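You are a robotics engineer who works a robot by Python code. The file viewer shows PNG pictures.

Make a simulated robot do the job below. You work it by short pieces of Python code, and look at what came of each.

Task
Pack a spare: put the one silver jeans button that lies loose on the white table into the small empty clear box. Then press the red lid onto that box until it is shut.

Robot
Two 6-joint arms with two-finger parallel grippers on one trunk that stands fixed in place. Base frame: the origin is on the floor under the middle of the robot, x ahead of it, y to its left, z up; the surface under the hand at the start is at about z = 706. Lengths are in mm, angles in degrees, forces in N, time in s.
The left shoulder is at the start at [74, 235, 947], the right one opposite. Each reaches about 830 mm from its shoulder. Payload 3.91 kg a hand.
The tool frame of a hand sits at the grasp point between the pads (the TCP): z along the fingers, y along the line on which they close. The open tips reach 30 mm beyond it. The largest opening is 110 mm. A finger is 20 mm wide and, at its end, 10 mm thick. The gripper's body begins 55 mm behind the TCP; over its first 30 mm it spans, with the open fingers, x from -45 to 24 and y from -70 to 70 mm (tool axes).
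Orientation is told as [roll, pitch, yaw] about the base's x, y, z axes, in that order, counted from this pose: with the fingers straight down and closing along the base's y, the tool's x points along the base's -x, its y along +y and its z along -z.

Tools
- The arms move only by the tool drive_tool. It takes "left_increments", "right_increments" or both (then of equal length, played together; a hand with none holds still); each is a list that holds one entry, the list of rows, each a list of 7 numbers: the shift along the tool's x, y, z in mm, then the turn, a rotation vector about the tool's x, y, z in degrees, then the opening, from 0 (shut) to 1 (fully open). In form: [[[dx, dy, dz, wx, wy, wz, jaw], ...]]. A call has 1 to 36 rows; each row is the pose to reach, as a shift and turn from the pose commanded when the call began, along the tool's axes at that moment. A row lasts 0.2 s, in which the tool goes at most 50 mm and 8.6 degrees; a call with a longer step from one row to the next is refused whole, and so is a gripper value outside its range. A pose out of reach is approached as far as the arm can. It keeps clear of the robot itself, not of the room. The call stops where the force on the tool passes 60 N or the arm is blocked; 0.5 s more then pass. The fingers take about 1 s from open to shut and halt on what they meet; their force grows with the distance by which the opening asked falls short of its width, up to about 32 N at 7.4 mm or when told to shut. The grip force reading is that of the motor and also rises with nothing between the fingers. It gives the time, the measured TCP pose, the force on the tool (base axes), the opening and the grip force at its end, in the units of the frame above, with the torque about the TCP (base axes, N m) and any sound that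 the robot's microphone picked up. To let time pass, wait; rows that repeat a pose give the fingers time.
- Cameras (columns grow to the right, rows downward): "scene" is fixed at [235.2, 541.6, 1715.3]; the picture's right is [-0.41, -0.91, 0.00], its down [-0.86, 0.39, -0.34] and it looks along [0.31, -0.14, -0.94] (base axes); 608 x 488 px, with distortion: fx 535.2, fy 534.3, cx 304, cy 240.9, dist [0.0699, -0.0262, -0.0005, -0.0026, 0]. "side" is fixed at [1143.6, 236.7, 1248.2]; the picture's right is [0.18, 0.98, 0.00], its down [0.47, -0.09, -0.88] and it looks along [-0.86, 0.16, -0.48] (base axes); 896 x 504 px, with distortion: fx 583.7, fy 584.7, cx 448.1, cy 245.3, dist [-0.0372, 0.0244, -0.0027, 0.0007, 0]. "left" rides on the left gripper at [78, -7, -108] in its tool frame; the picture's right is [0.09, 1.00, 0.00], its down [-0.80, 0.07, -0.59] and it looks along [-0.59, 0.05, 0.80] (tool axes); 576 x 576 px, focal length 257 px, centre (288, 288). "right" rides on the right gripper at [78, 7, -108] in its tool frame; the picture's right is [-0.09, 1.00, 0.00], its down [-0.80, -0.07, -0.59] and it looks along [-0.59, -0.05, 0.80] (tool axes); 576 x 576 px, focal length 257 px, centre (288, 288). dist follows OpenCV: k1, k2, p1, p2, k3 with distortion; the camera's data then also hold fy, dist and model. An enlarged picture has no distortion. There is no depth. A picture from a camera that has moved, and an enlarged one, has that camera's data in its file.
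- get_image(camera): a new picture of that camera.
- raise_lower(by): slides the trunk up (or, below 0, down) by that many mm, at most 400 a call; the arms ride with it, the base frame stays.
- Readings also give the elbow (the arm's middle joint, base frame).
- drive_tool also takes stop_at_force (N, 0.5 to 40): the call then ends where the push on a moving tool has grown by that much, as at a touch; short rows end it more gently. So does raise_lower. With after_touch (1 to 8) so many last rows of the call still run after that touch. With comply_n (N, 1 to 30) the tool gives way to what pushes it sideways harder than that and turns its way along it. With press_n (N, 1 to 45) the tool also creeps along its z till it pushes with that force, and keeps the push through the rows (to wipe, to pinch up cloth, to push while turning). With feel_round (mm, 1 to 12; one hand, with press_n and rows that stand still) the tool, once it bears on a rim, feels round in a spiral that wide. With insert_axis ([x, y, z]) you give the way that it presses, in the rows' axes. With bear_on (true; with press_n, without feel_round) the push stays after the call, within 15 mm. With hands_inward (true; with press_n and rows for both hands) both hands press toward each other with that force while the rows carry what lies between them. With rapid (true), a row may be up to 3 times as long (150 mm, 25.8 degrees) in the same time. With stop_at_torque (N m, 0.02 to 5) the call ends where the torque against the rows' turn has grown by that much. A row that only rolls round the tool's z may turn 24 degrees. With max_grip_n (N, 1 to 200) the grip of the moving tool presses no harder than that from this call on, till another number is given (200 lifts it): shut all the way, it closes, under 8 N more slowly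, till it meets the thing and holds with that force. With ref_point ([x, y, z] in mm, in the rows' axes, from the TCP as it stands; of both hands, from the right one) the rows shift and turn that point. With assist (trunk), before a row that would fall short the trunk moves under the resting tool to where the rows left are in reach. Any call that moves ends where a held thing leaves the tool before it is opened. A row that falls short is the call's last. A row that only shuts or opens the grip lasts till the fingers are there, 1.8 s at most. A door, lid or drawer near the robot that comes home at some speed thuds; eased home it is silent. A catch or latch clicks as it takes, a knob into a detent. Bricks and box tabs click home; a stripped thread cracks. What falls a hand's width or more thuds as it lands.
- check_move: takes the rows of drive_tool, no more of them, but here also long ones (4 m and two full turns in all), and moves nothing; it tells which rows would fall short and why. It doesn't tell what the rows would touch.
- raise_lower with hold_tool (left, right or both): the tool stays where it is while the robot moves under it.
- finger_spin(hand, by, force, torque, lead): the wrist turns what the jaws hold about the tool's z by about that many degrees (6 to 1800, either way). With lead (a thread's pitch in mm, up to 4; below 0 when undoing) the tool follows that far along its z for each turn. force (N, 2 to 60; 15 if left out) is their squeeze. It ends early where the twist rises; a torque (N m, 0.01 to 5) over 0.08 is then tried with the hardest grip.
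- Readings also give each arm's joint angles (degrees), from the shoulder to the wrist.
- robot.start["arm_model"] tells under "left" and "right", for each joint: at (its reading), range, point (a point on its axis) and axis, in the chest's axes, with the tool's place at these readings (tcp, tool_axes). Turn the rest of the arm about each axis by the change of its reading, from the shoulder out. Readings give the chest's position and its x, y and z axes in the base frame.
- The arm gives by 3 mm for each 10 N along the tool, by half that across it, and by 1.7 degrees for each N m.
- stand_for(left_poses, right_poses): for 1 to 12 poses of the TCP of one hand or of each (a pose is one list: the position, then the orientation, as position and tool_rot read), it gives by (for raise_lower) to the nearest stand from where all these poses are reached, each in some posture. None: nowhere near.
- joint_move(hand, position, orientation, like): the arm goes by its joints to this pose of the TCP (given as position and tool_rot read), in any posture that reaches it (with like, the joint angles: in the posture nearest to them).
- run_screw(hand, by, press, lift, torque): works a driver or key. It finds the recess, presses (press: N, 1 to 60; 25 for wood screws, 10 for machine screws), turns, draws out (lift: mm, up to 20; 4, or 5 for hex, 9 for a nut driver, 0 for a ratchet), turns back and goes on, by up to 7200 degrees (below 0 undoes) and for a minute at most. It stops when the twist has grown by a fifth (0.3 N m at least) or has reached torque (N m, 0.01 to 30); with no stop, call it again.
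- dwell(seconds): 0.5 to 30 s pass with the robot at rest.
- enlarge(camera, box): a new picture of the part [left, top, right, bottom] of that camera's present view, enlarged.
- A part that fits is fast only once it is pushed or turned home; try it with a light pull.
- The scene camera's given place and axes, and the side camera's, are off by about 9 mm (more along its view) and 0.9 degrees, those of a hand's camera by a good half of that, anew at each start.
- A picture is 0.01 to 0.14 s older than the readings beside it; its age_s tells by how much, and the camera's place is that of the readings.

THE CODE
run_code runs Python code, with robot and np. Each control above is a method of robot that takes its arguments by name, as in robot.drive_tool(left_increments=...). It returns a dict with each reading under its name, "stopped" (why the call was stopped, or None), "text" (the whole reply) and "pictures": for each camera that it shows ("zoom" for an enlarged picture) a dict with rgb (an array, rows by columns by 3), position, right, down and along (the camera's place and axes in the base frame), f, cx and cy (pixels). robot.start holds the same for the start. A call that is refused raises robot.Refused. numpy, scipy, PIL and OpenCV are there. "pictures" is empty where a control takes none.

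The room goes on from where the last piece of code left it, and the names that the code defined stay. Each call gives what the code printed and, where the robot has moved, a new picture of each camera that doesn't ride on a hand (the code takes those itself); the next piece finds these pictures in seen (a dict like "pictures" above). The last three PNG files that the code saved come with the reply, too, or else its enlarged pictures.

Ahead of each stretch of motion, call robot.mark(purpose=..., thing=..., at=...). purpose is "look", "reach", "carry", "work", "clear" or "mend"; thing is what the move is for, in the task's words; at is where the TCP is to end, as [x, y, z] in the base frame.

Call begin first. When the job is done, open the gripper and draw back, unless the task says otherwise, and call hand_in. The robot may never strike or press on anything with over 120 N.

Request:
begin()

```text
The code runs in /workdir/runs/start0.
time_s: 0.0
left_position: [276.9, 789.8, 970.6]
left_tool_rot: [0.0, 0.0, 0.0]
left_force: [0.3, 0.3, -0.4]
left_ft_torque: [0.03, -0.01, 0.01]
left_opening: 109.9
left_finger_force: 0.0
left_joint angles: [-19.2, 117.4, 0.0, 33.6, -58.4, 101.1, 126.6]
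left_elbow: [118.9, 547.7, 1099.2]
right_position: [591.0, 114.3, 1012.7]
right_tool_rot: [0.0, 0.1, 0.0]
right_force: [-1.1, -0.2, -0.1]
right_ft_torque: [-0.02, 0.0, 0.02]
right_opening: 110.1
right_finger_force: 0.1
right_joint angles: [117.9, -10.6, 0.0, 8.6, 27.5, -115.4, 36.8]
right_elbow: [365.0, -44.2, 1096.3]
trunk travel left (down, up): [-441.0, 499.0]
chest position: [3.4, 3.5, 944.6]
chest axes: [[1.0, 0.0004, -0.0036], [-0.0004, 1.0, -0.0037], [0.0036, 0.0037, 1.0]]
at 0 s; pictures: scene, side
```

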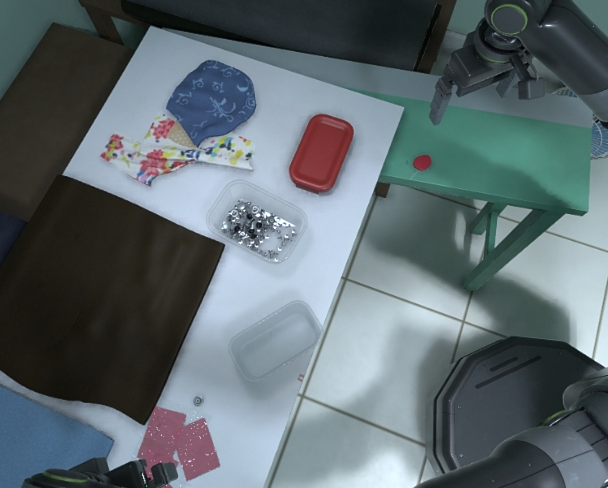

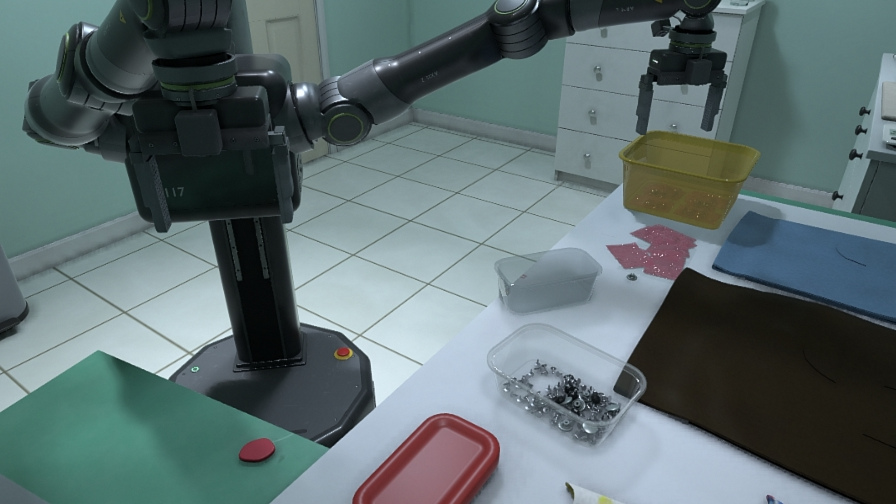

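```python
import json
from PIL import Image
print(robot.start.keys())
print(robot.start['text'] if 'text' in robot.start else '')
print(robot.start['arm_model'])
for k,v in robot.start['pictures'].items():
    print(k,{a:b for a,b in v.items() if a!='rgb'})
Z={}
Z['s_btn']=robot.enlarge(camera='scene',box=[160,360,240,440])['pictures']['zoom']
Z['s_box']=robot.enlarge(camera='scene',box=[215,280,335,400])['pictures']['zoom']
Z['s_lid']=robot.enlarge(camera='scene',box=[265,95,380,210])['pictures']['zoom']
for k,v in Z.items(): print(k,v['rgb'].shape,{a:b for a,b in v.items() if a!='rgb'})
```

```text
dict_keys(['stopped', 'text', 'time_s', 'left_position', 'left_tool_rot', 'left_force', 'left_ft_torque', 'left_opening', 'left_finger_force', 'left_joint angles', 'left_elbow', 'right_position', 'right_tool_rot', 'right_force', 'right_ft_torque', 'right_opening', 'right_finger_force', 'right_joint angles', 'right_elbow', 'trunk travel left (down, up)', 'chest position', 'chest axes', 'pictures', 'arm_model'])
time_s: 0.0
left_position: [276.9, 789.8, 970.6]
left_tool_rot: [0.0, 0.0, 0.0]
left_force: [0.3, 0.3, -0.4]
left_ft_torque: [0.03, -0.01, 0.01]
left_opening: 109.9
left_finger_force: 0.0
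left_joint angles: [-19.2, 117.4, 0.0, 33.6, -58.4, 101.1, 126.6]
left_elbow: [118.9, 547.7, 1099.2]
right_position: [591.0, 114.3, 1012.7]
right_tool_rot: [0.0, 0.1, 0.0]
right_force: [-1.1, -0.2, -0.1]
right_ft_torque: [-0.02, 0.0, 0.02]
right_opening: 110.1
right_finger_force: 0.1
right_joint angles: [117.9, -10.6, 0.0, 8.6, 27.5, -115.4, 36.8]
right_elbow: [365.0, -44.2, 1096.3]
trunk travel left (down, up): [-441.0, 499.0]
chest position: [3.4, 3.5, 944.6]
chest axes: [[1.0, 0.0004, -0.0036], [-0.0004, 1.0, -0.0037], [0.0036, 0.0037, 1.0]]
{'left': {'at': [-19.23, 117.44, 0.0, 33.59, -58.35, 101.08, 126.62], 'range': [[-66.0, 170.0], [-23.0, 147.0], [0.0, 0.0], [2.0, 144.0], [-164.0, 164.0], [-115.0, 115.0], [-172.0, 172.0]], 'point': [[76.6, 161.5, 1.1], [70.9, 231.3, 2.2], [78.6, 324.6, 49.7], [115.4, 544.1, 154.1], [154.6, 625.5, 183.1], [269.8, 780.6, 223.0], [270.2, 781.0, 168.0]], 'axis': [[0.0009, -0.968, -0.251], [0.9453, 0.0827, -0.3154], [0.0, 0.0, 0.0], [-0.3178, 0.4504, -0.8344], [-0.5839, -0.7863, -0.202], [-0.8027, 0.5964, -0.0012], [-0.007, -0.0074, 0.9999]], 'slides': [False, False, False, False, False, False, False], 'tcp': [271.1, 782.0, 33.0], 'tool_axes': [[-1.0, -0.0001, -0.007], [-0.0001, 1.0, 0.0074], [0.007, 0.0074, -0.9999]]}, 'right': {'at': [117.92, -10.64, 0.0, 8.61, 27.49, -115.38, 36.85], 'range': [[-66.0, 170.0], [-23.0, 147.0], [0.0, 0.0], [2.0, 144.0], [-164.0, 164.0], [-115.0, 115.0], [-172.0, 172.0]], 'point': [[76.6, -168.5, -0.2], [91.8, -232.3, 24.3], [175.8, -178.4, 57.0], [362.4, -48.5, 150.5], [440.9, -1.2, 175.0], [583.0, 105.2, 261.0], [583.3, 105.5, 206.0]], 'axis': [[-0.0009, -0.9698, 0.2438], [0.4713, -0.2154, -0.8552], [0.0, 0.0, 0.0], [0.3714, -0.831, 0.414], [0.7204, 0.5392, 0.4362], [0.5998, -0.8001, -0.0014], [0.0058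, 0.0061, -1.0]], 'slides': [False, False, False, False, False, False, False], 'tcp': [584.1, 106.3, 71.0], 'tool_axes': [[-1.0, -0.0001, -0.0058], [-0.0001, 1.0, 0.0061], [0.0058, 0.0061, -1.0]]}}
scene {'position': array([ 235.2,  541.6, 1715.3]), 'right': array([-0.4145, -0.91  ,  0.    ]), 'down': array([-0.8564,  0.3901, -0.3382]), 'along': array([ 0.3078, -0.1402, -0.9411]), 'f': 535.2, 'cx': 304.0, 'cy': 240.9, 'fy': 534.3, 'dist': array([ 0.0699, -0.0262, -0.0005, -0.0026,  0.    ]), 'model': 'radial', 'age_s': 0.08}
right {'position': array([ 514.1,  121.2, 1121.4]), 'right': array([ 0.0877,  0.9962, -0.0017]), 'down': array([ 0.802 , -0.0695,  0.5933]), 'along': array([ 0.5908, -0.0534, -0.805 ]), 'f': 257.4, 'cx': 288.0, 'cy': 288.0, 'age_s': 0.04}
left {'position': array([ 199.1,  781.3, 1080.9]), 'right': array([-8.91e-02,  9.96e-01, -9.00e-04]), 'down': array([0.8014, 0.0722, 0.5937]), 'along': array([ 0.5914,  0.0522, -0.8046]), 'f': 257.4, 'cx': 288.0, 'cy': 288.0, 'age_s': 0.036}
side {'position': array([1143.6,  236.7, 1248.2]), 'right': array([0.1832, 0.9831, 0.    ]), 'down': array([ 0.4708, -0.0878, -0.8779]), 'along': array([-0.863 ,  0.1609, -0.4789]), 'f': 583.7, 'cx': 448.1, 'cy': 245.3, 'fy': 584.7, 'dist': array([-0.0372,  0.0244, -0.0027,  0.0007,  0.    ]), 'model': 'radial', 'age_s': 0.065}
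s_btn (486, 608, 3) {'position': array([ 235.2,  541.6, 1715.3]), 'right': array([-0.4145, -0.91  ,  0.    ]), 'down': array([-0.8564,  0.3901, -0.3382]), 'along': array([ 0.3078, -0.1402, -0.9411]), 'f': 3286.0, 'cx': 935.1, 'cy': -725.9, 'age_s': 0.08}
s_box (486, 608, 3) {'position': array([ 235.2,  541.6, 1715.3]), 'right': array([-0.4145, -0.91  ,  0.    ]), 'down': array([-0.8564,  0.3901, -0.3382]), 'along': array([ 0.3078, -0.1402, -0.9411]), 'f': 2179.5, 'cx': 421.4, 'cy': -159.3, 'age_s': 0.08}
s_lid (486, 608, 3) {'position': array([ 235.2,  541.6, 1715.3]), 'right': array([-0.4145, -0.91  ,  0.    ]), 'down': array([-0.8564,  0.3901, -0.3382]), 'along': array([ 0.3078, -0.1402, -0.9411]), 'f': 2273.5, 'cx': 225.2, 'cy': 617.6, 'age_s': 0.08}
at 0 s; pictures: 002_zoom.png, 003_zoom.png, 004_zoom.png
```

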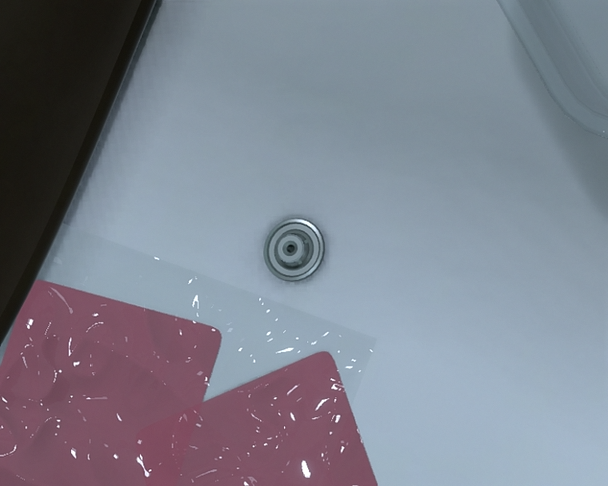

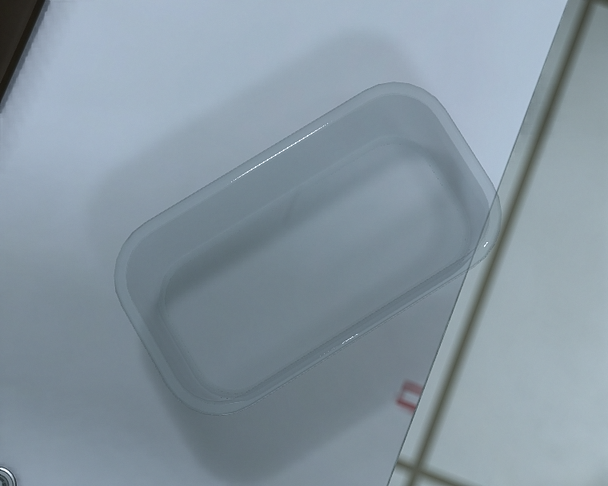

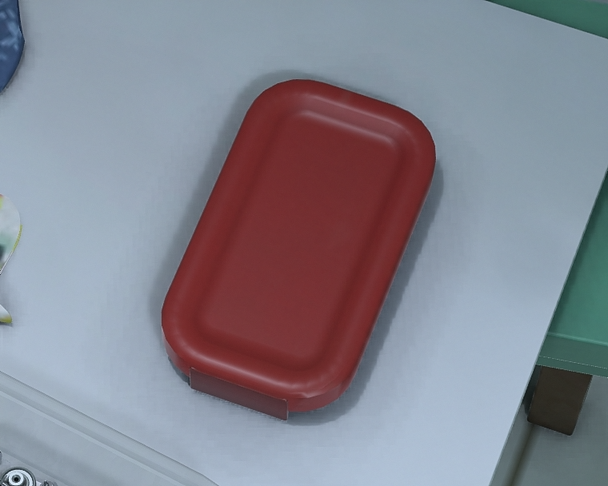

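```python
Z['d_btn']=robot.enlarge(camera='side',box=[580,245,690,307])['pictures']['zoom']
Z['d_box']=robot.enlarge(camera='side',box=[470,235,630,325])['pictures']['zoom']
Z['d_lid']=robot.enlarge(camera='side',box=[330,392,530,504])['pictures']['zoom']
for k,v in Z.items(): print(k,v['rgb'].shape,{a:b for a,b in v.items() if a in('f','cx','cy')})
```

```text
s_btn (486, 608, 3) {'f': 3286.0, 'cx': 935.1, 'cy': -725.9}
s_box (486, 608, 3) {'f': 2179.5, 'cx': 421.4, 'cy': -159.3}
s_lid (486, 608, 3) {'f': 2273.5, 'cx': 225.2, 'cy': 617.6}
d_btn (506, 896, 3) {'f': 4705.3, 'cx': -1065.1, 'cy': 2.9}
d_box (506, 896, 3) {'f': 3253.5, 'cx': -122.1, 'cy': 58.1}
d_lid (506, 896, 3) {'f': 2582.7, 'cx': 529.3, 'cy': -651.0}
at 0 s; pictures: 005_zoom.png, 006_zoom.png, 007_zoom.png
```

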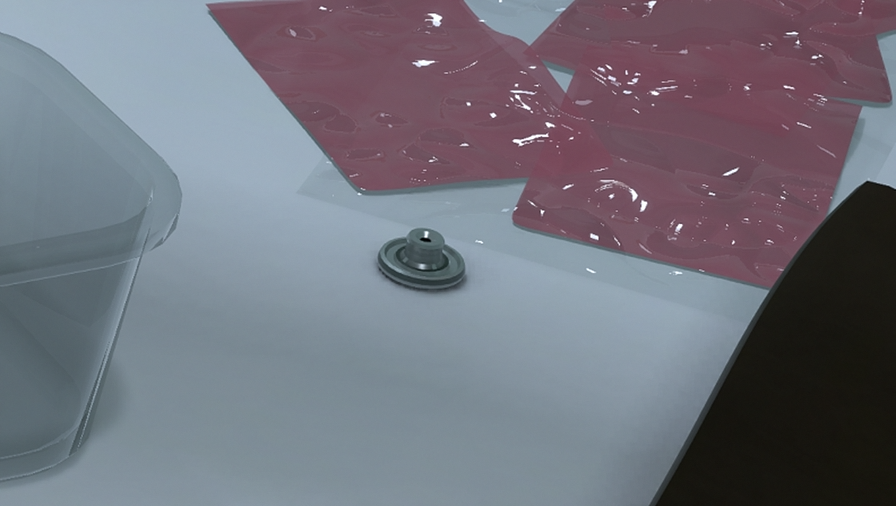

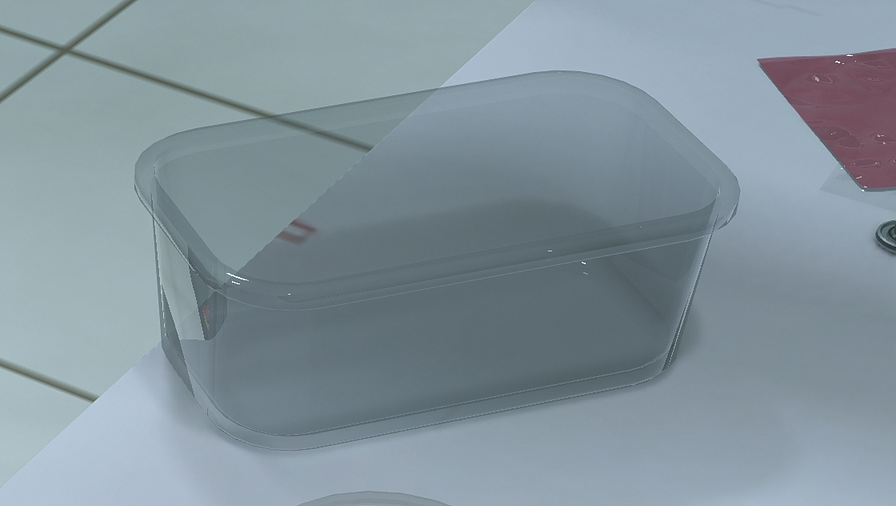

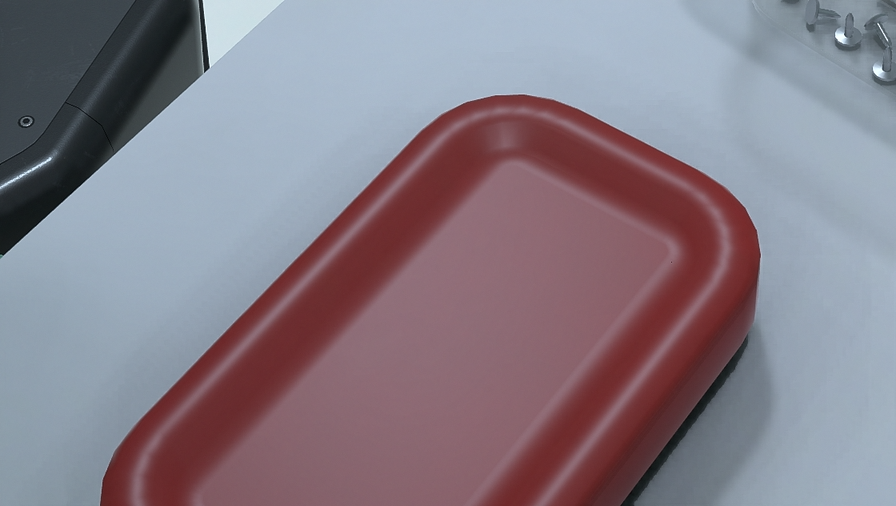

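```python
for c in ['left','right']:
    Z[c+'0']=robot.get_image(camera=c)['pictures'][c]
    Image.fromarray(Z[c+'0']['rgb']).resize((1152,1152),Image.BICUBIC).save(c+'0.png')
```

```text
at 0 s; pictures: left0.png, right0.png
```

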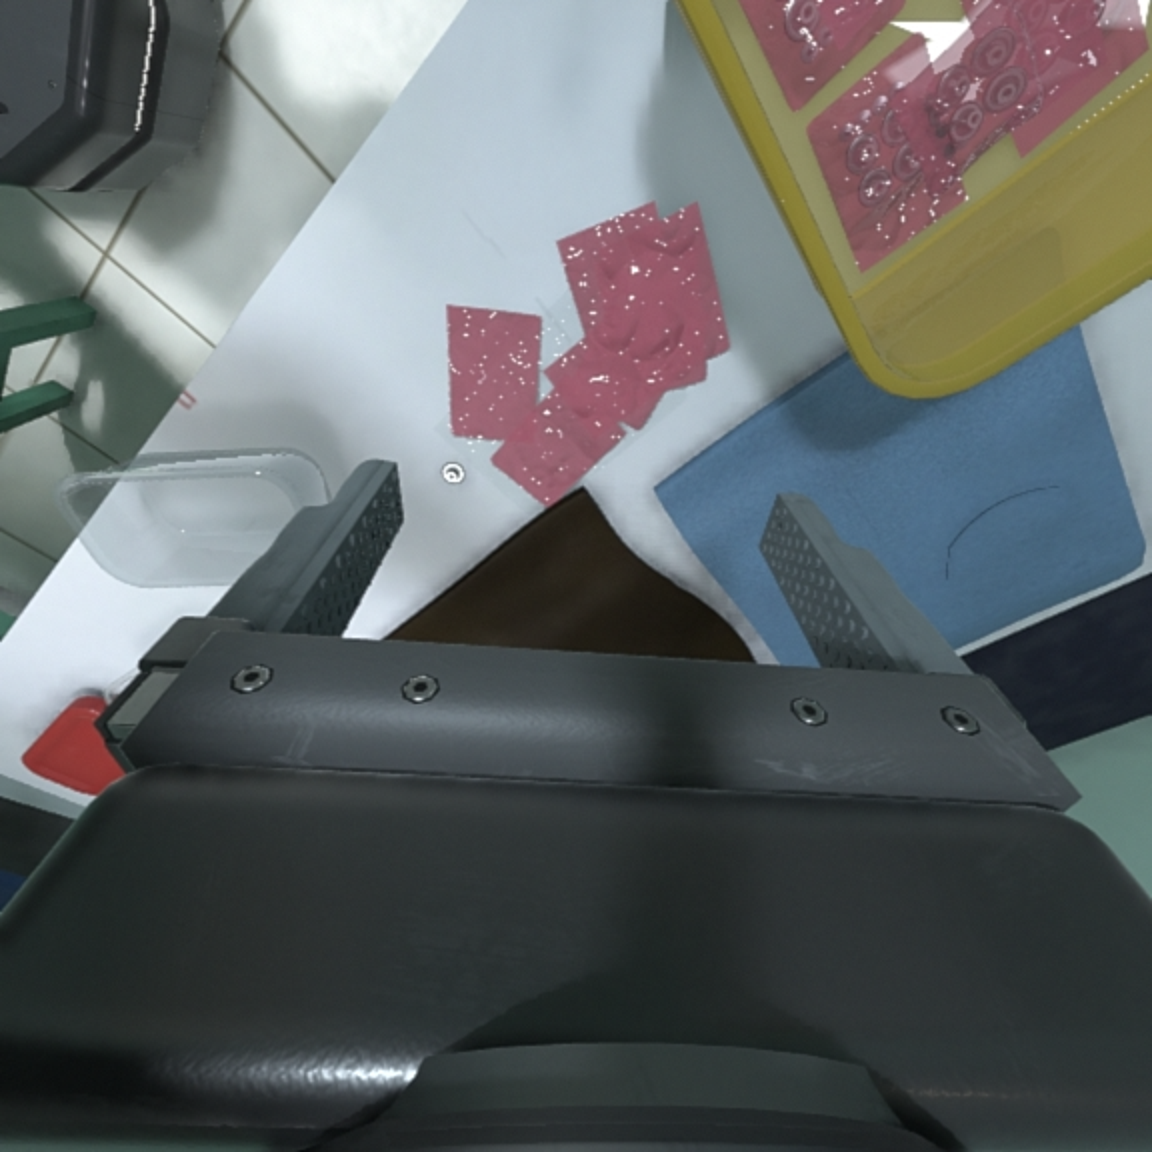

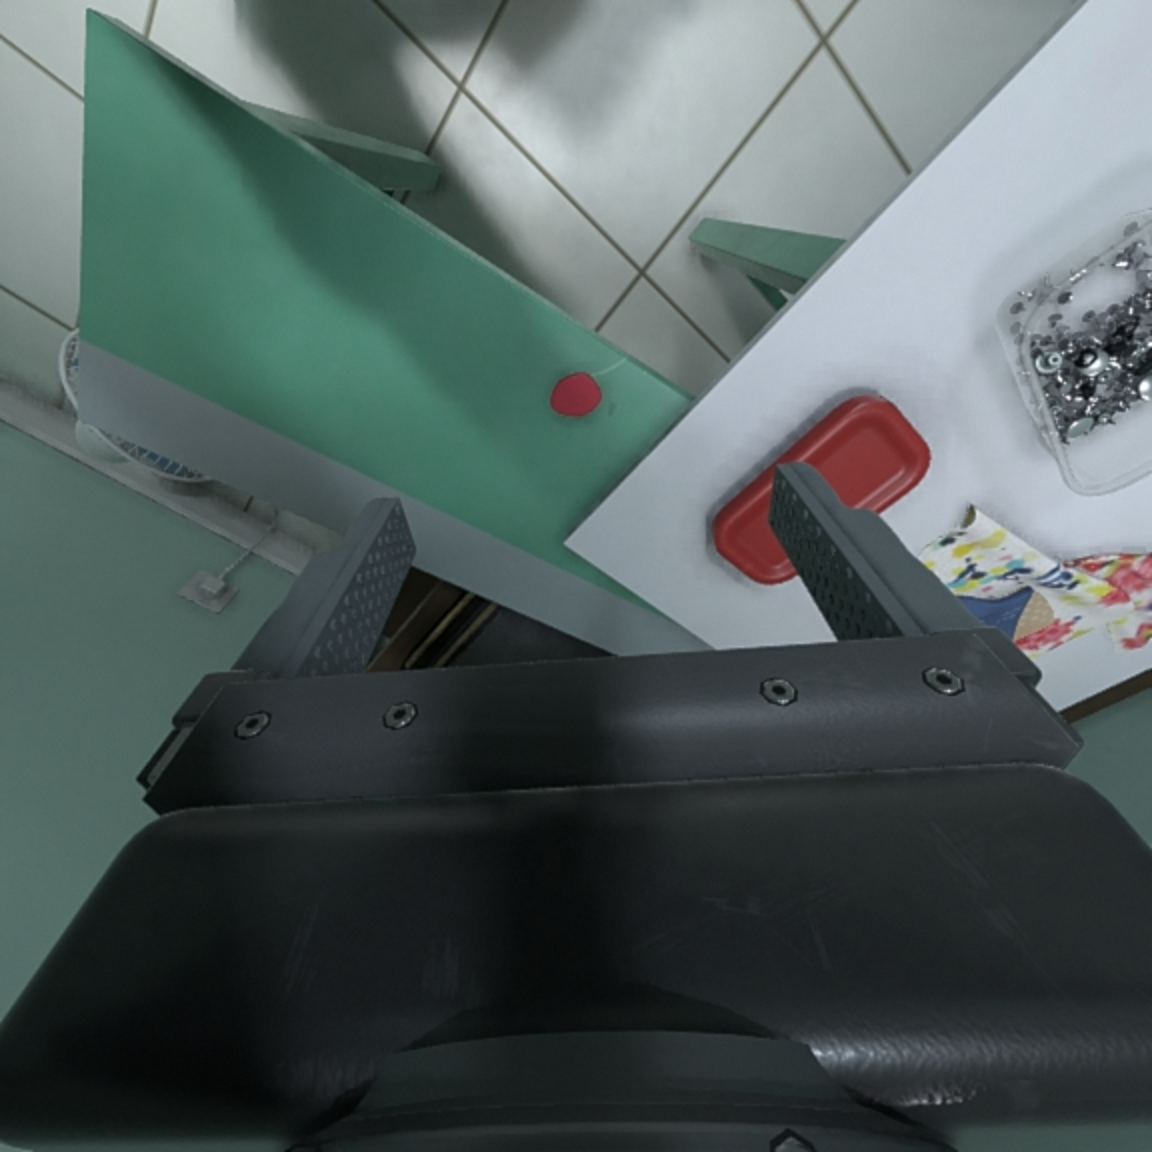

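```python
import cv2
from scipy.spatial.transform import Rotation as Rot
from scipy.optimize import least_squares
np.set_printoptions(precision=2,suppress=True,linewidth=150)
def ray(p,u,v):
    x=(u-p['cx'])/p['f']; y=(v-p['cy'])/p.get('fy',p['f'])
    if 'dist' in p:
        K=np.array([[p['f'],0,p['cx']],[0,p['fy'],p['cy']],[0,0,1]])
        x,y=cv2.undistortPoints(np.array([[[u,v]]],float),K,np.array(p['dist'],float))[0,0]
    d=x*p['right']+y*p['down']+p['along']
    return np.array(p['position'],float),d/np.linalg.norm(d)
def onz(p,u,v,z):
    o,d=ray(p,u,v); return o+d*(z-o[2])/d[2]
def tri(obs):
    A=np.zeros((3,3));b=np.zeros(3);rs=[ray(*o) for o in obs]
    for o,d in rs:
        M=np.eye(3)-np.outer(d,d);A+=M;b+=M@o
    X=np.linalg.solve(A,b)
    return X,[float(np.linalg.norm(np.cross(X-o,d))) for o,d in rs]
def proj(p,X):
    X=np.atleast_2d(X)-p['position']
    z=X@p['along'];x=X@p['right']/z;y=X@p['down']/z
    if 'dist' in p:
        k1,k2,p1,p2,k3=p['dist'];r2=x*x+y*y;s=1+k1*r2+k2*r2*r2
        x,y=x*s+2*p1*x*y+p2*(r2+2*x*x),y*s+p1*(r2+2*y*y)+2*p2*x*y
    return np.stack([p['cx']+p['f']*x,p['cy']+p.get('fy',p['f'])*y],1)
print(tri([(Z['s_btn'],290,248),(Z['d_btn'],426,238),(Z['left0'],454/2,473/2)]))
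print(tri([(Z['s_btn'],290,248),(Z['d_btn'],426,238)]))
print(onz(Z['s_btn'],295,249,707),onz(Z['d_btn'],422,265,707),onz(Z['left0'],453/2,472/2,707))
Z['r_lid']=robot.enlarge(camera='right',box=[345,180,480,315])['pictures']['zoom']
Z['l_box']=robot.enlarge(camera='left',box=[15,180,185,330])['pictures']['zoom']
Z['s_tab']=robot.enlarge(camera='scene',box=[282,160,342,210])['pictures']['zoom']
```

```text
(array([368.07, 698.16, 727.91]), [11.215496239572143, 3.3422720516126656, 8.303881834877908])
(array([366.5 , 694.07, 728.96]), [7.110093730847732, 7.110093730847714])
[365.39 689.54 707.  ] [344.95 715.26 707.  ] [381.45 700.25 707.  ]
at 0 s; pictures: 010_zoom.png, 011_zoom.png, 012_zoom.png
```

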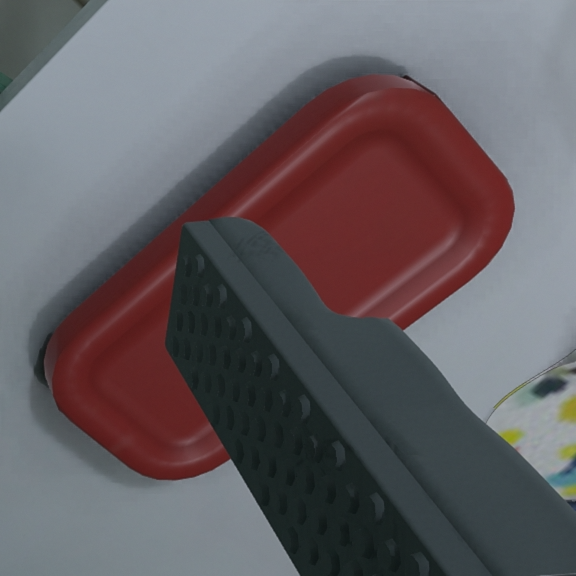

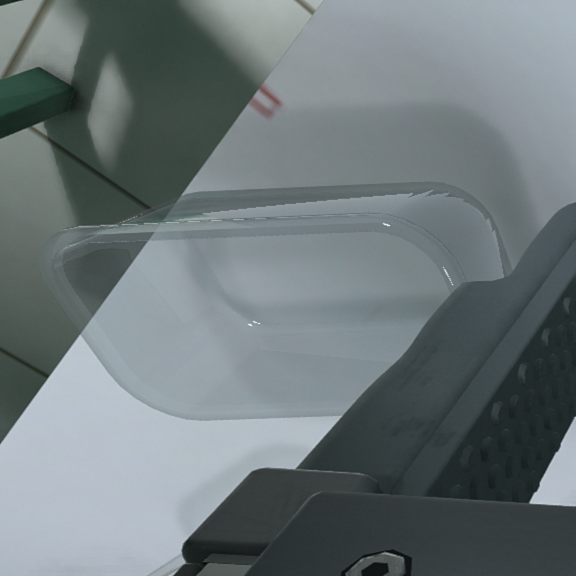

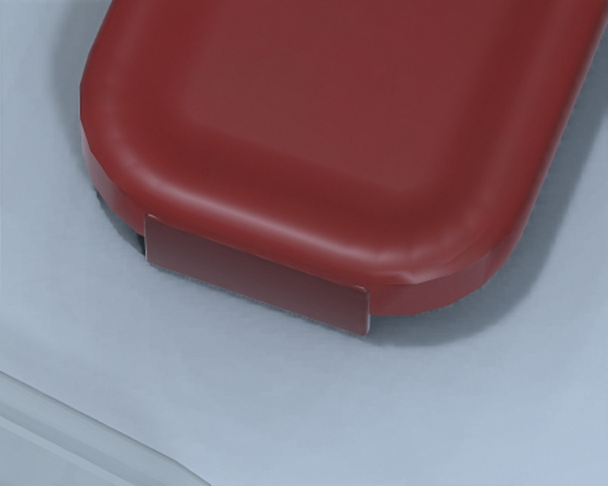

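```python
print('lid',onz(Z['s_lid'],300,236,728),onz(Z['right0'],822/2,490/2,728))
for z in (720,730):
  a=onz(Z['s_lid'],245,120,z);b=onz(Z['s_lid'],165,300,z);c=onz(Z['s_lid'],433,175,z);d=onz(Z['s_lid'],355,368,z)
  print(a,b,c,d,np.degrees(np.arctan2(*(a-b)[1::-1])),np.degrees(np.arctan2(*(c-d)[1::-1])),np.linalg.norm(a-c),np.linalg.norm(b-d))
  e=onz(Z['s_lid'],355,90,z);f=onz(Z['s_lid'],240,382,z);print(np.linalg.norm(e-f))
for z in (765,780):
  print('box',onz(Z['s_box'],308,249,z))
  a=onz(Z['s_box'],140,228,z);b=onz(Z['s_box'],370,88,z);c=onz(Z['s_box'],245,408,z);d=onz(Z['s_box'],480,262,z)
  print(a,b,c,d,np.degrees(np.arctan2(*(a-b)[1::-1])),np.degrees(np.arctan2(*(c-d)[1::-1])),np.linalg.norm(a-c),np.linalg.norm(b-d))
  e=onz(Z['s_box'],146,346,z);f=onz(Z['s_box'],468,147,z);print(np.linalg.norm(e-f))
Z['s_rg']=robot.enlarge(camera='scene',box=[415,40,565,140])['pictures']['zoom']
Z['d_rg']=robot.enlarge(camera='side',box=[110,110,330,240])['pictures']['zoom']
Z['d_lg']=robot.enlarge(camera='side',box=[600,50,770,145])['pictures']['zoom']
```

```text
lid [724.09 278.55 728.  ] [730.91 309.98 728.  ]
[799.53 273.56 720.  ] [723.37 351.64 720.  ] [731.72 201.23 720.  ] [651.56 282.88 720.  ] -45.71017347764958 -45.52724819492017 99.14833142897288 99.4190757226193
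173.78341541163755
[793.86 276.26 730.  ] [718.46 353.55 730.  ] [726.73 204.65 730.  ] [647.38 285.48 730.  ] -45.71017347764958 -45.527248194920126 98.15216613781466 98.42019020345307
172.03737486696104
box [395.02 522.89 765.  ]
[433.7  585.84 765.  ] [449.04 469.34 765.  ] [344.56 573.91 765.  ] [358.99 457.32 765.  ] 97.49924291687945 97.0555600018611 89.93261325036383 90.84225865877339
162.92895969157985
box [392.5  523.19 780.  ]
[430.57 585.15 780.  ] [445.66 470.48 780.  ] [342.84 573.4  780.  ] [357.04 458.65 780.  ] 97.49924291687945 97.05556000186107 88.51307289599626 89.40836001636407
160.35720930183584
at 0 s; pictures: 013_zoom.png, 014_zoom.png, 015_zoom.png
```

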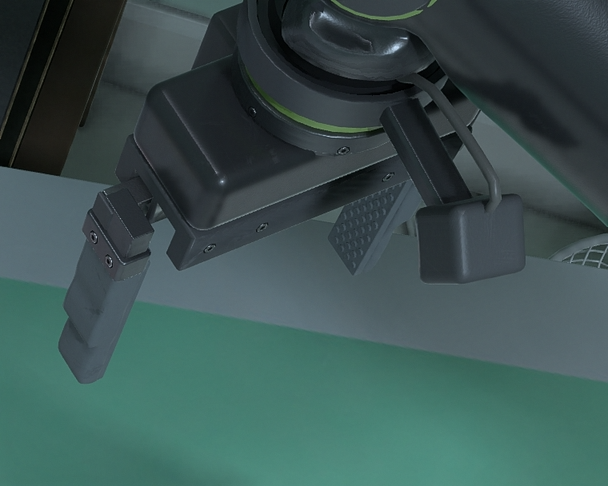

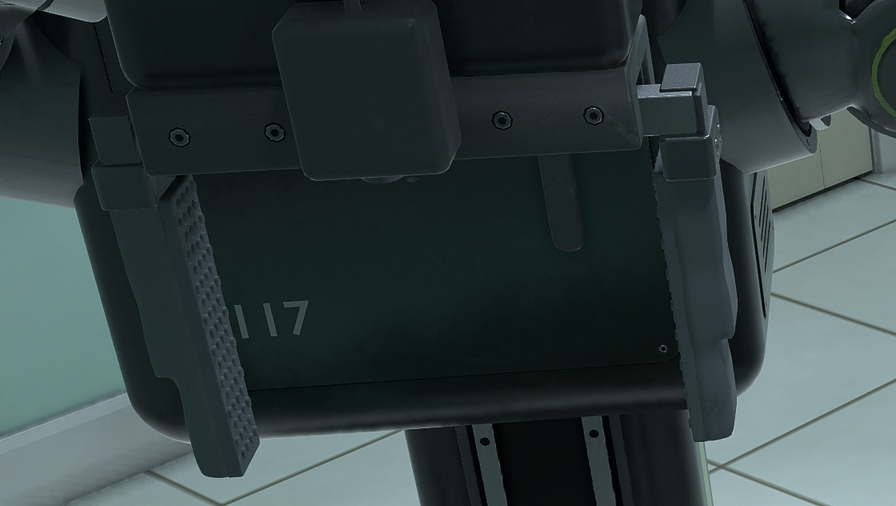

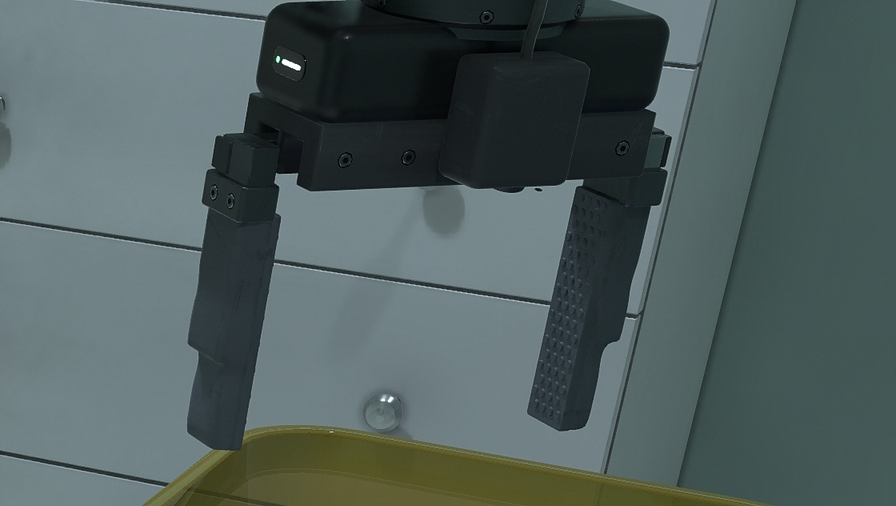

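```python
Z['s_cor']=robot.enlarge(camera='scene',box=[365,90,465,180])['pictures']['zoom']
Z['r_cor']=robot.enlarge(camera='right',box=[255,165,375,285])['pictures']['zoom']
Z['l_btn']=robot.enlarge(camera='left',box=[200,145,320,265])['pictures']['zoom']
```

```text
at 0 s; pictures: 016_zoom.png, 017_zoom.png, 018_zoom.png
```

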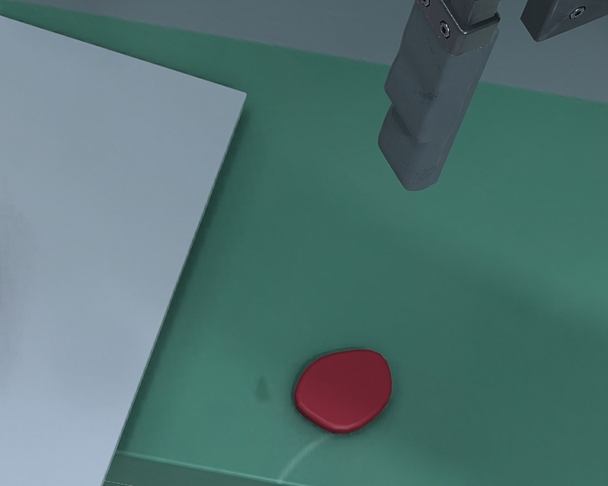

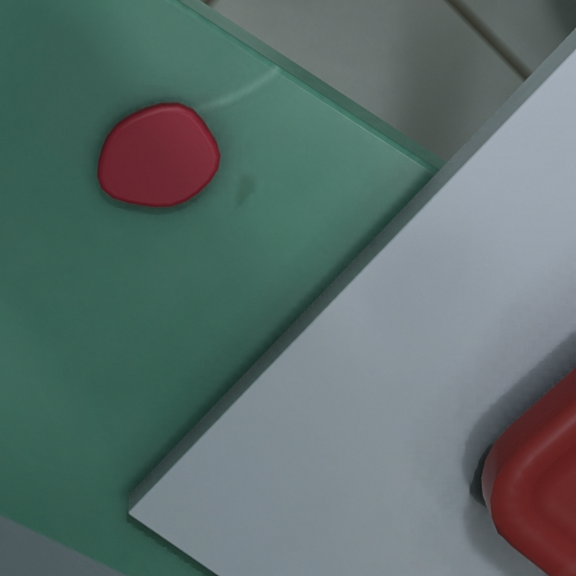

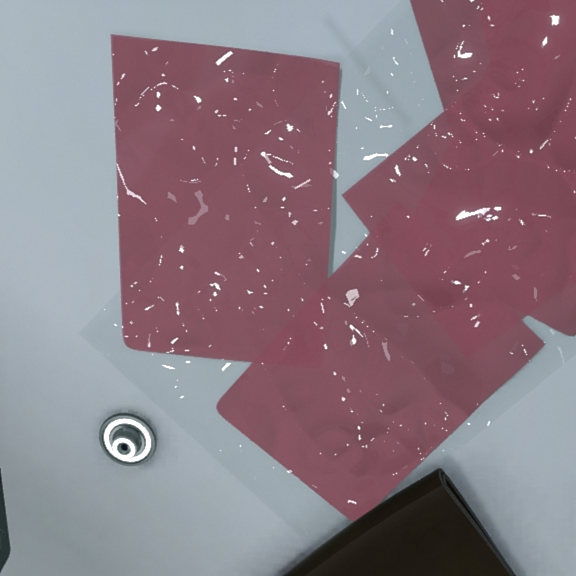

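```python
Z['d_red']=robot.enlarge(camera='side',box=[210,415,330,483])['pictures']['zoom']
Z['s_pink']=robot.enlarge(camera='scene',box=[100,385,230,488])['pictures']['zoom']
Z['d_pink']=robot.enlarge(camera='side',box=[595,210,745,295])['pictures']['zoom']
```

```text
at 0 s; pictures: 019_zoom.png, 020_zoom.png, 021_zoom.png
```

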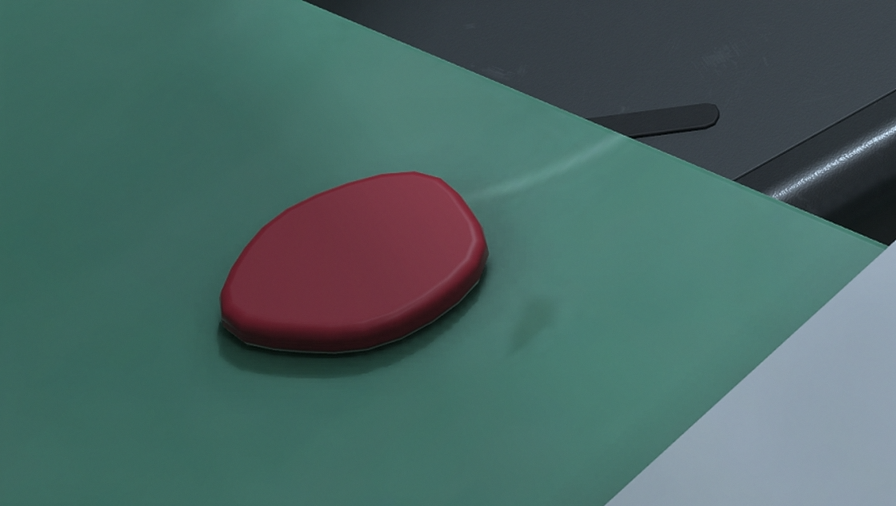

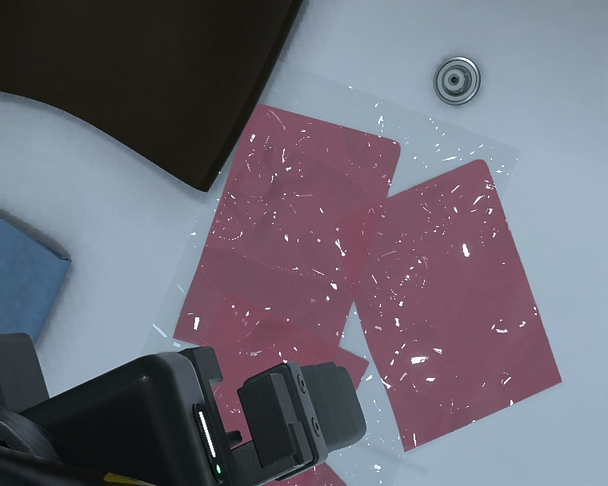

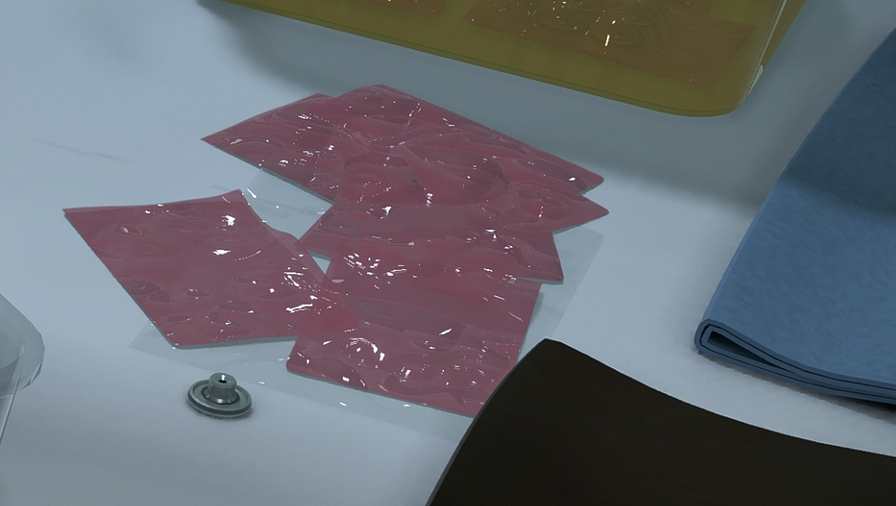

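```python
R0=np.array([[-1,0,0],[0,1,0],[0,0,-1.]])
def Rof(rpy): return Rot.from_euler('xyz',rpy,degrees=True).as_matrix()@R0
def rpyof(R): return Rot.from_matrix(R@R0.T).as_euler('xyz',degrees=True)
st=robot.start
def toolpt(s,h,p): return np.array(s[h+'_position'])+Rof(s[h+'_tool_rot'])@np.array(p,float)
def camof(k):
    return {'s':'scene','d':'side','l':'left','r':'right'}[k[0]]
def corr(p,e):
    A=np.stack([p['right'],p['down'],p['along']],1)
    U,_,Vt=np.linalg.svd(A);A=U@Vt
    B=A@Rot.from_rotvec(np.radians(e[3:])).as_matrix()
    q=dict(p);q['position']=p['position']+A@e[:3];q['right'],q['down'],q['along']=B.T
    return q
known=[('d_rg',245,476,toolpt(st,'right',[-10,-55,30])),('d_rg',260,440,toolpt(st,'right',[10,-55,30])),('d_rg',694,441,toolpt(st,'right',[-10,55,30])),
('d_lg',241,449,toolpt(st,'left',[-10,-55,30])),('d_lg',560,430,toolpt(st,'left',[-10,55,30])),('d_lg',528,413,toolpt(st,'left',[10,55,30])),
('s_rg',103,378,toolpt(st,'right',[10,55,30])),('s_rg',353,276,toolpt(st,'right',[10,-55,30])),('s_rg',328,238,toolpt(st,'right',[-10,-55,30])),
('left0',198,231,toolpt(st,'left',[10,-55,30])),('left0',201.5,260.5,toolpt(st,'left',[-10,-55,30])),('left0',389.5,246.5,toolpt(st,'left',[10,55,30])),('left0',379.5,273,toolpt(st,'left',[-10,55,30])),
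('right0',200,249,toolpt(st,'right',[10,-55,30])),('right0',207.5,275.5,toolpt(st,'right',[-10,-55,30])),('right0',389,231.5,toolpt(st,'right',[10,55,30])),('right0',385,261,toolpt(st,'right',[-10,55,30]))]
for k,u,v,X in known: print(k,u,v,proj(Z[k],X)[0])
feat={'btop':[('s_btn',290,248),('d_btn',426,238),('l_btn',123.5,447)],
'p1':[('s_pink',562,381),('d_pink',63,209),('l_btn',111,34)],
'p2':[('s_pink',405,452),('d_pink',241,189),('l_btn',340,63)],
'p3':[('s_pink',174,337),('d_pink',543,282),('l_btn',544,345)],
'p4':[('s_pink',369,362),('d_pink',295,243),('l_btn',342,195)],
'clear':[('s_btn',376,339),('d_btn',297,192),('l_btn',79,333)],
'mark':[('s_box',410,396),('d_box',298,231),('l_box',266,102)],
'corner':[('s_cor',246,93),('r_cor',129,514)],
'spot':[('s_cor',263,389),('r_cor',246,188),('d_red',535,321)],
'scr':[('s_cor',280,480),('r_cor',277,68),('d_red',622,140)],
'tabtop':[('s_tab',369,288),('r_lid',437,94)],
}
cams=['scene','side','left','right']
def bundle(feat,known,ontable=('clear','mark','corner'),ztab=None,verbose=True):
    names=list(feat)
    x0=np.concatenate([np.zeros(24),[706.]]+[tri([(Z[k],u,v) for k,u,v in feat[n]])[0] for n in names])
    def res(x,show=False):
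        E={c:x[6*i:6*i+6] for i,c in enumerate(cams)};r=[]
        C={}
        def cc(k):
            if k not in C: C[k]=corr(Z[k],E[camof(k)])
            return C[k]
        for c in cams:
            s=1 if c in('scene','side') else .55
            r+=list(E[c]/(s*np.array([5,5,8,.55,.55,.55])))
        for k,u,v,X in known:
            q=cc(k);d=(X-q['position'])@q['along'];e=(proj(q,X)[0]-[u,v])*d/q['f'];r+=list(e/1.0)
            if show:print(k,e)
        for i,n in enumerate(names):
            X=x[25+3*i:28+3*i]
            es=[]
            for k,u,v in feat[n]:
                q=cc(k);d=(X-q['position'])@q['along'];e=(proj(q,X)[0]-[u,v])*d/q['f'];r+=list(e/0.6);es.append(e)
            if n in ontable:r.append((X[2]-x[24])/.5)
            if show:print(n,X,np.array(es).ravel())
        r.append((x[24]-706)/15 if ztab is None else (x[24]-ztab)/.5)
        return np.array(r)
    s=least_squares(res,x0,loss='soft_l1',f_scale=2)
    if verbose: res(s.x,True)
    E={c:s.x[6*i:6*i+6] for i,c in enumerate(cams)}
    cov=np.linalg.inv(s.jac.T@s.jac)
    print(E,'table',s.x[24],np.sqrt(np.diag(cov))[24:28])
    return E,s.x[24],{n:s.x[25+3*i:28+3*i] for i,n in enumerate(names)}
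E,zt,PT=bundle(feat,known)
```

```text
d_rg 245 476 [248.   496.97]
d_rg 260 440 [265.97 461.37]
d_rg 694 441 [697.29 460.6 ]
d_lg 241 449 [253.05 466.99]
d_lg 560 430 [567.41 447.22]
d_lg 528 413 [532.92 428.63]
s_rg 103 378 [ 54.67 354.69]
s_rg 353 276 [301.17 254.11]
s_rg 328 238 [274.78 215.02]
left0 198 231 [198.71 232.75]
left0 201.5 260.5 [202.39 262.18]
left0 389.5 246.5 [382.42 247.86]
left0 379.5 273 [373.05 275.22]
right0 200 249 [195.39 247.39]
right0 207.5 275.5 [204.7  275.08]
right0 389 231.5 [381.59 232.54]
right0 385 261 [377.49 262.34]
d_rg [-0.15 -0.18]
d_rg [ 0.62 -0.02]
d_rg [-0.63 -0.04]
d_lg [ 1.47 -0.08]
d_lg [-0.09  0.06]
d_lg [-0.79 -0.52]
s_rg [ 0.62 -0.48]
s_rg [-0.28  0.23]
s_rg [-0.92 -0.24]
left0 [ 0.56 -0.53]
left0 [0.83 0.  ]
left0 [-0.61 -0.44]
left0 [-0.68  0.69]
right0 [-0.7  -0.85]
right0 [0.42 0.14]
right0 [-0.11 -0.04]
right0 [-0.48  0.52]
btop [377.32 701.25 727.22] [0.33 0.13 0.21 0.02 0.04 0.14]
p1 [263.52 703.02 720.88] [-0.13  0.11 -0.05  0.06 -0.12  0.06]
p2 [264.59 762.6  723.05] [-0.14 -0.12 -0.13 -0.02  0.05 -0.08]
p3 [335.09 826.6  722.64] [-0.04 -0.14 -0.24 -0.02  0.25  0.02]
p4 [297.99 764.59 721.69] [ 0.04  0.06  0.02  0.01 -0.01  0.06]
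clear [344.57 688.46 720.18] [ 0.14  0.    0.23  0.1  -0.07 -0.1 ]
mark [339.42 519.98 720.07] [-0.35  0.1  -0.13  0.08 -0.22  0.03]
corner [770.69  83.84 720.1 ] [ 0.02 -0.17  0.06 -0.15]
spot [654.14 135.18 707.7 ] [ 0.04  0.19  0.02  0.18 -0.04 -0.02]
scr [617.18 146.93 706.48] [ 0.13 -0.13  0.07 -0.09  0.09  0.07]
tabtop [658.34 339.37 742.05] [0.05 0.1  0.02 0.11]
{'scene': array([-8.96, -2.59,  0.03,  0.35, -0.61, -0.28]), 'side': array([ 2.28,  0.15, -3.08, -0.43,  0.01, -0.22]), 'left': array([-0.88,  0.36,  4.68, -0.06, -0.31, -0.06]), 'right': array([-3.31, -0.33,  2.93, -0.02,  0.04,  0.3 ])} table 720.113141245906 [1.06 1.02 0.85 1.  ]
at 0 s; pictures: none, as the robot has not moved
```

```python
def C(k): return corr(Z[k],E[camof(k)])
def rrect(cx,cy,th,L,W,r,z,n=12):
    P=[]
    for (sx,sy,a0) in [(1,1,0),(-1,1,90),(-1,-1,180),(1,-1,270)]:
        for a in np.radians(np.linspace(a0,a0+90,n)):
            P.append([sx*(L/2-r)+r*np.cos(a),sy*(W/2-r)+r*np.sin(a)])
    P=np.array(P);t=np.radians(th);Q=P@np.array([[np.cos(t),np.sin(t)],[-np.sin(t),np.cos(t)]])+[cx,cy]
    return np.c_[Q,np.full(len(Q),z)]
def sdr(P,cx,cy,th,L,W,r):
    t=np.radians(th);Q=(np.atleast_2d(P)[:,:2]-[cx,cy])@np.array([[np.cos(t),-np.sin(t)],[np.sin(t),np.cos(t)]])
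    q=np.abs(Q)-[L/2-r,W/2-r]
    return np.linalg.norm(np.maximum(q,0),axis=1)+np.minimum(q.max(1),0)-r
bp={'s_box':[(115,272),(122,246),(135,231),(370,88),(392,82),(420,87),(440,103),(497,194),(501,220),(495,247),(478,264),(243,409),(220,415),(192,411),(172,392),(118,296)],
'd_box':[(135,175),(142,153),(160,139),(185,130),(540,71),(575,70),(610,76),(645,92),(732,171),(740,186)],
'l_box':[(44,257),(52,237),(75,227),(380,212),(120,382),(160,410),(200,419),(335,416)]}
def f(x):
    return np.concatenate([sdr(np.array([onz(C(k),u,v,x[6]) for u,v in pts]),*x[:6]) for k,pts in bp.items()])
s=least_squares(f,[395,530,97,160,90,22,775]);print(s.x,s.fun);BOX=s.x
def redmask(rgb):
    r=rgb.astype(int);return ((r[...,0]-r[...,1]>22)&(r[...,0]-r[...,2]>15)).astype(np.uint8)
def outline(k):
    m=redmask(Z[k]['rgb']);cs,_=cv2.findContours(m,cv2.RETR_EXTERNAL,cv2.CHAIN_APPROX_NONE)
    return max(cs,key=len)[:,0,:]+.5
o=outline('s_lid')
for z in (735,740,745):
    P=np.array([onz(C('s_lid'),u,v,z) for u,v in o[::4]])
    s=least_squares(lambda x:sdr(P,*x),[720,290,-45,170,96,25],loss='cauchy');print(z,s.x)
print(tri([(C('s_tab'),369,333),(C('r_lid'),407,76)]),tri([(C('s_tab'),369,288),(C('r_lid'),437,94)]))
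print(onz(C('s_tab'),369,334,720),onz(C('s_tab'),146,261,720),onz(C('s_tab'),369,288,742),onz(C('s_tab'),147,214,742))
def overlay(k,curves,name,scale=2,gain=None):
    im=Z[k]['rgb'].astype(float)
    if gain: im=(im-np.median(im))*gain+128
    im=cv2.resize(np.clip(im,0,255).astype(np.uint8),None,fx=scale,fy=scale,interpolation=cv2.INTER_CUBIC)
    for c,col in zip(curves,[(0,255,0),(255,255,0),(0,255,255),(255,0,255)]*3):
        cv2.polylines(im,[np.round((proj(C(k),c)*scale-.5)*16).astype(np.int32)],True,col,1,cv2.LINE_AA,4)
    Image.fromarray(im).save(name)
P=np.array([onz(C('s_lid'),u,v,738) for u,v in o[::4]])
LID=least_squares(lambda x:sdr(P,*x),[720,290,-45,170,96,25],loss='cauchy').x
for k in ('s_lid','d_lid','r_lid'): overlay(k,[rrect(*LID,742),rrect(*LID,726)],k+'.png',1.5)
```

```text
[408.9  535.4   97.81 161.24  91.07  25.84 779.11] [-0.06  0.3  -0.19 -0.39  0.05  0.41  0.24  0.06 -0.2   0.53 -0.25 -1.08 -0.68  0.35 -0.22 -0.08  0.48  0.18  0.22  0.41 -0.01  0.26  0.35 -0.17
 -0.1  -0.13 -1.52 -0.84  0.13  1.68  0.1   0.21 -0.48  0.44]
735 [736.87 297.32 -44.62 178.27  99.13  31.84]
740 [734.34 298.6  -44.62 177.36  98.62  31.68]
745 [731.82 299.88 -44.62 176.46  98.12  31.52]
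(array([658.31, 339.17, 720.94]), [0.2889719659415371, 0.28897196594171826]) (array([658.35, 339.36, 742.03]), [0.11084221895331758, 0.110842218953252])
[658.19 339.06 720.  ] [693.02 375.03 720.  ] [658.48 339.35 742.  ] [692.84 374.34 742.  ]
at 0 s; pictures: s_lid.png, d_lid.png, r_lid.png
```

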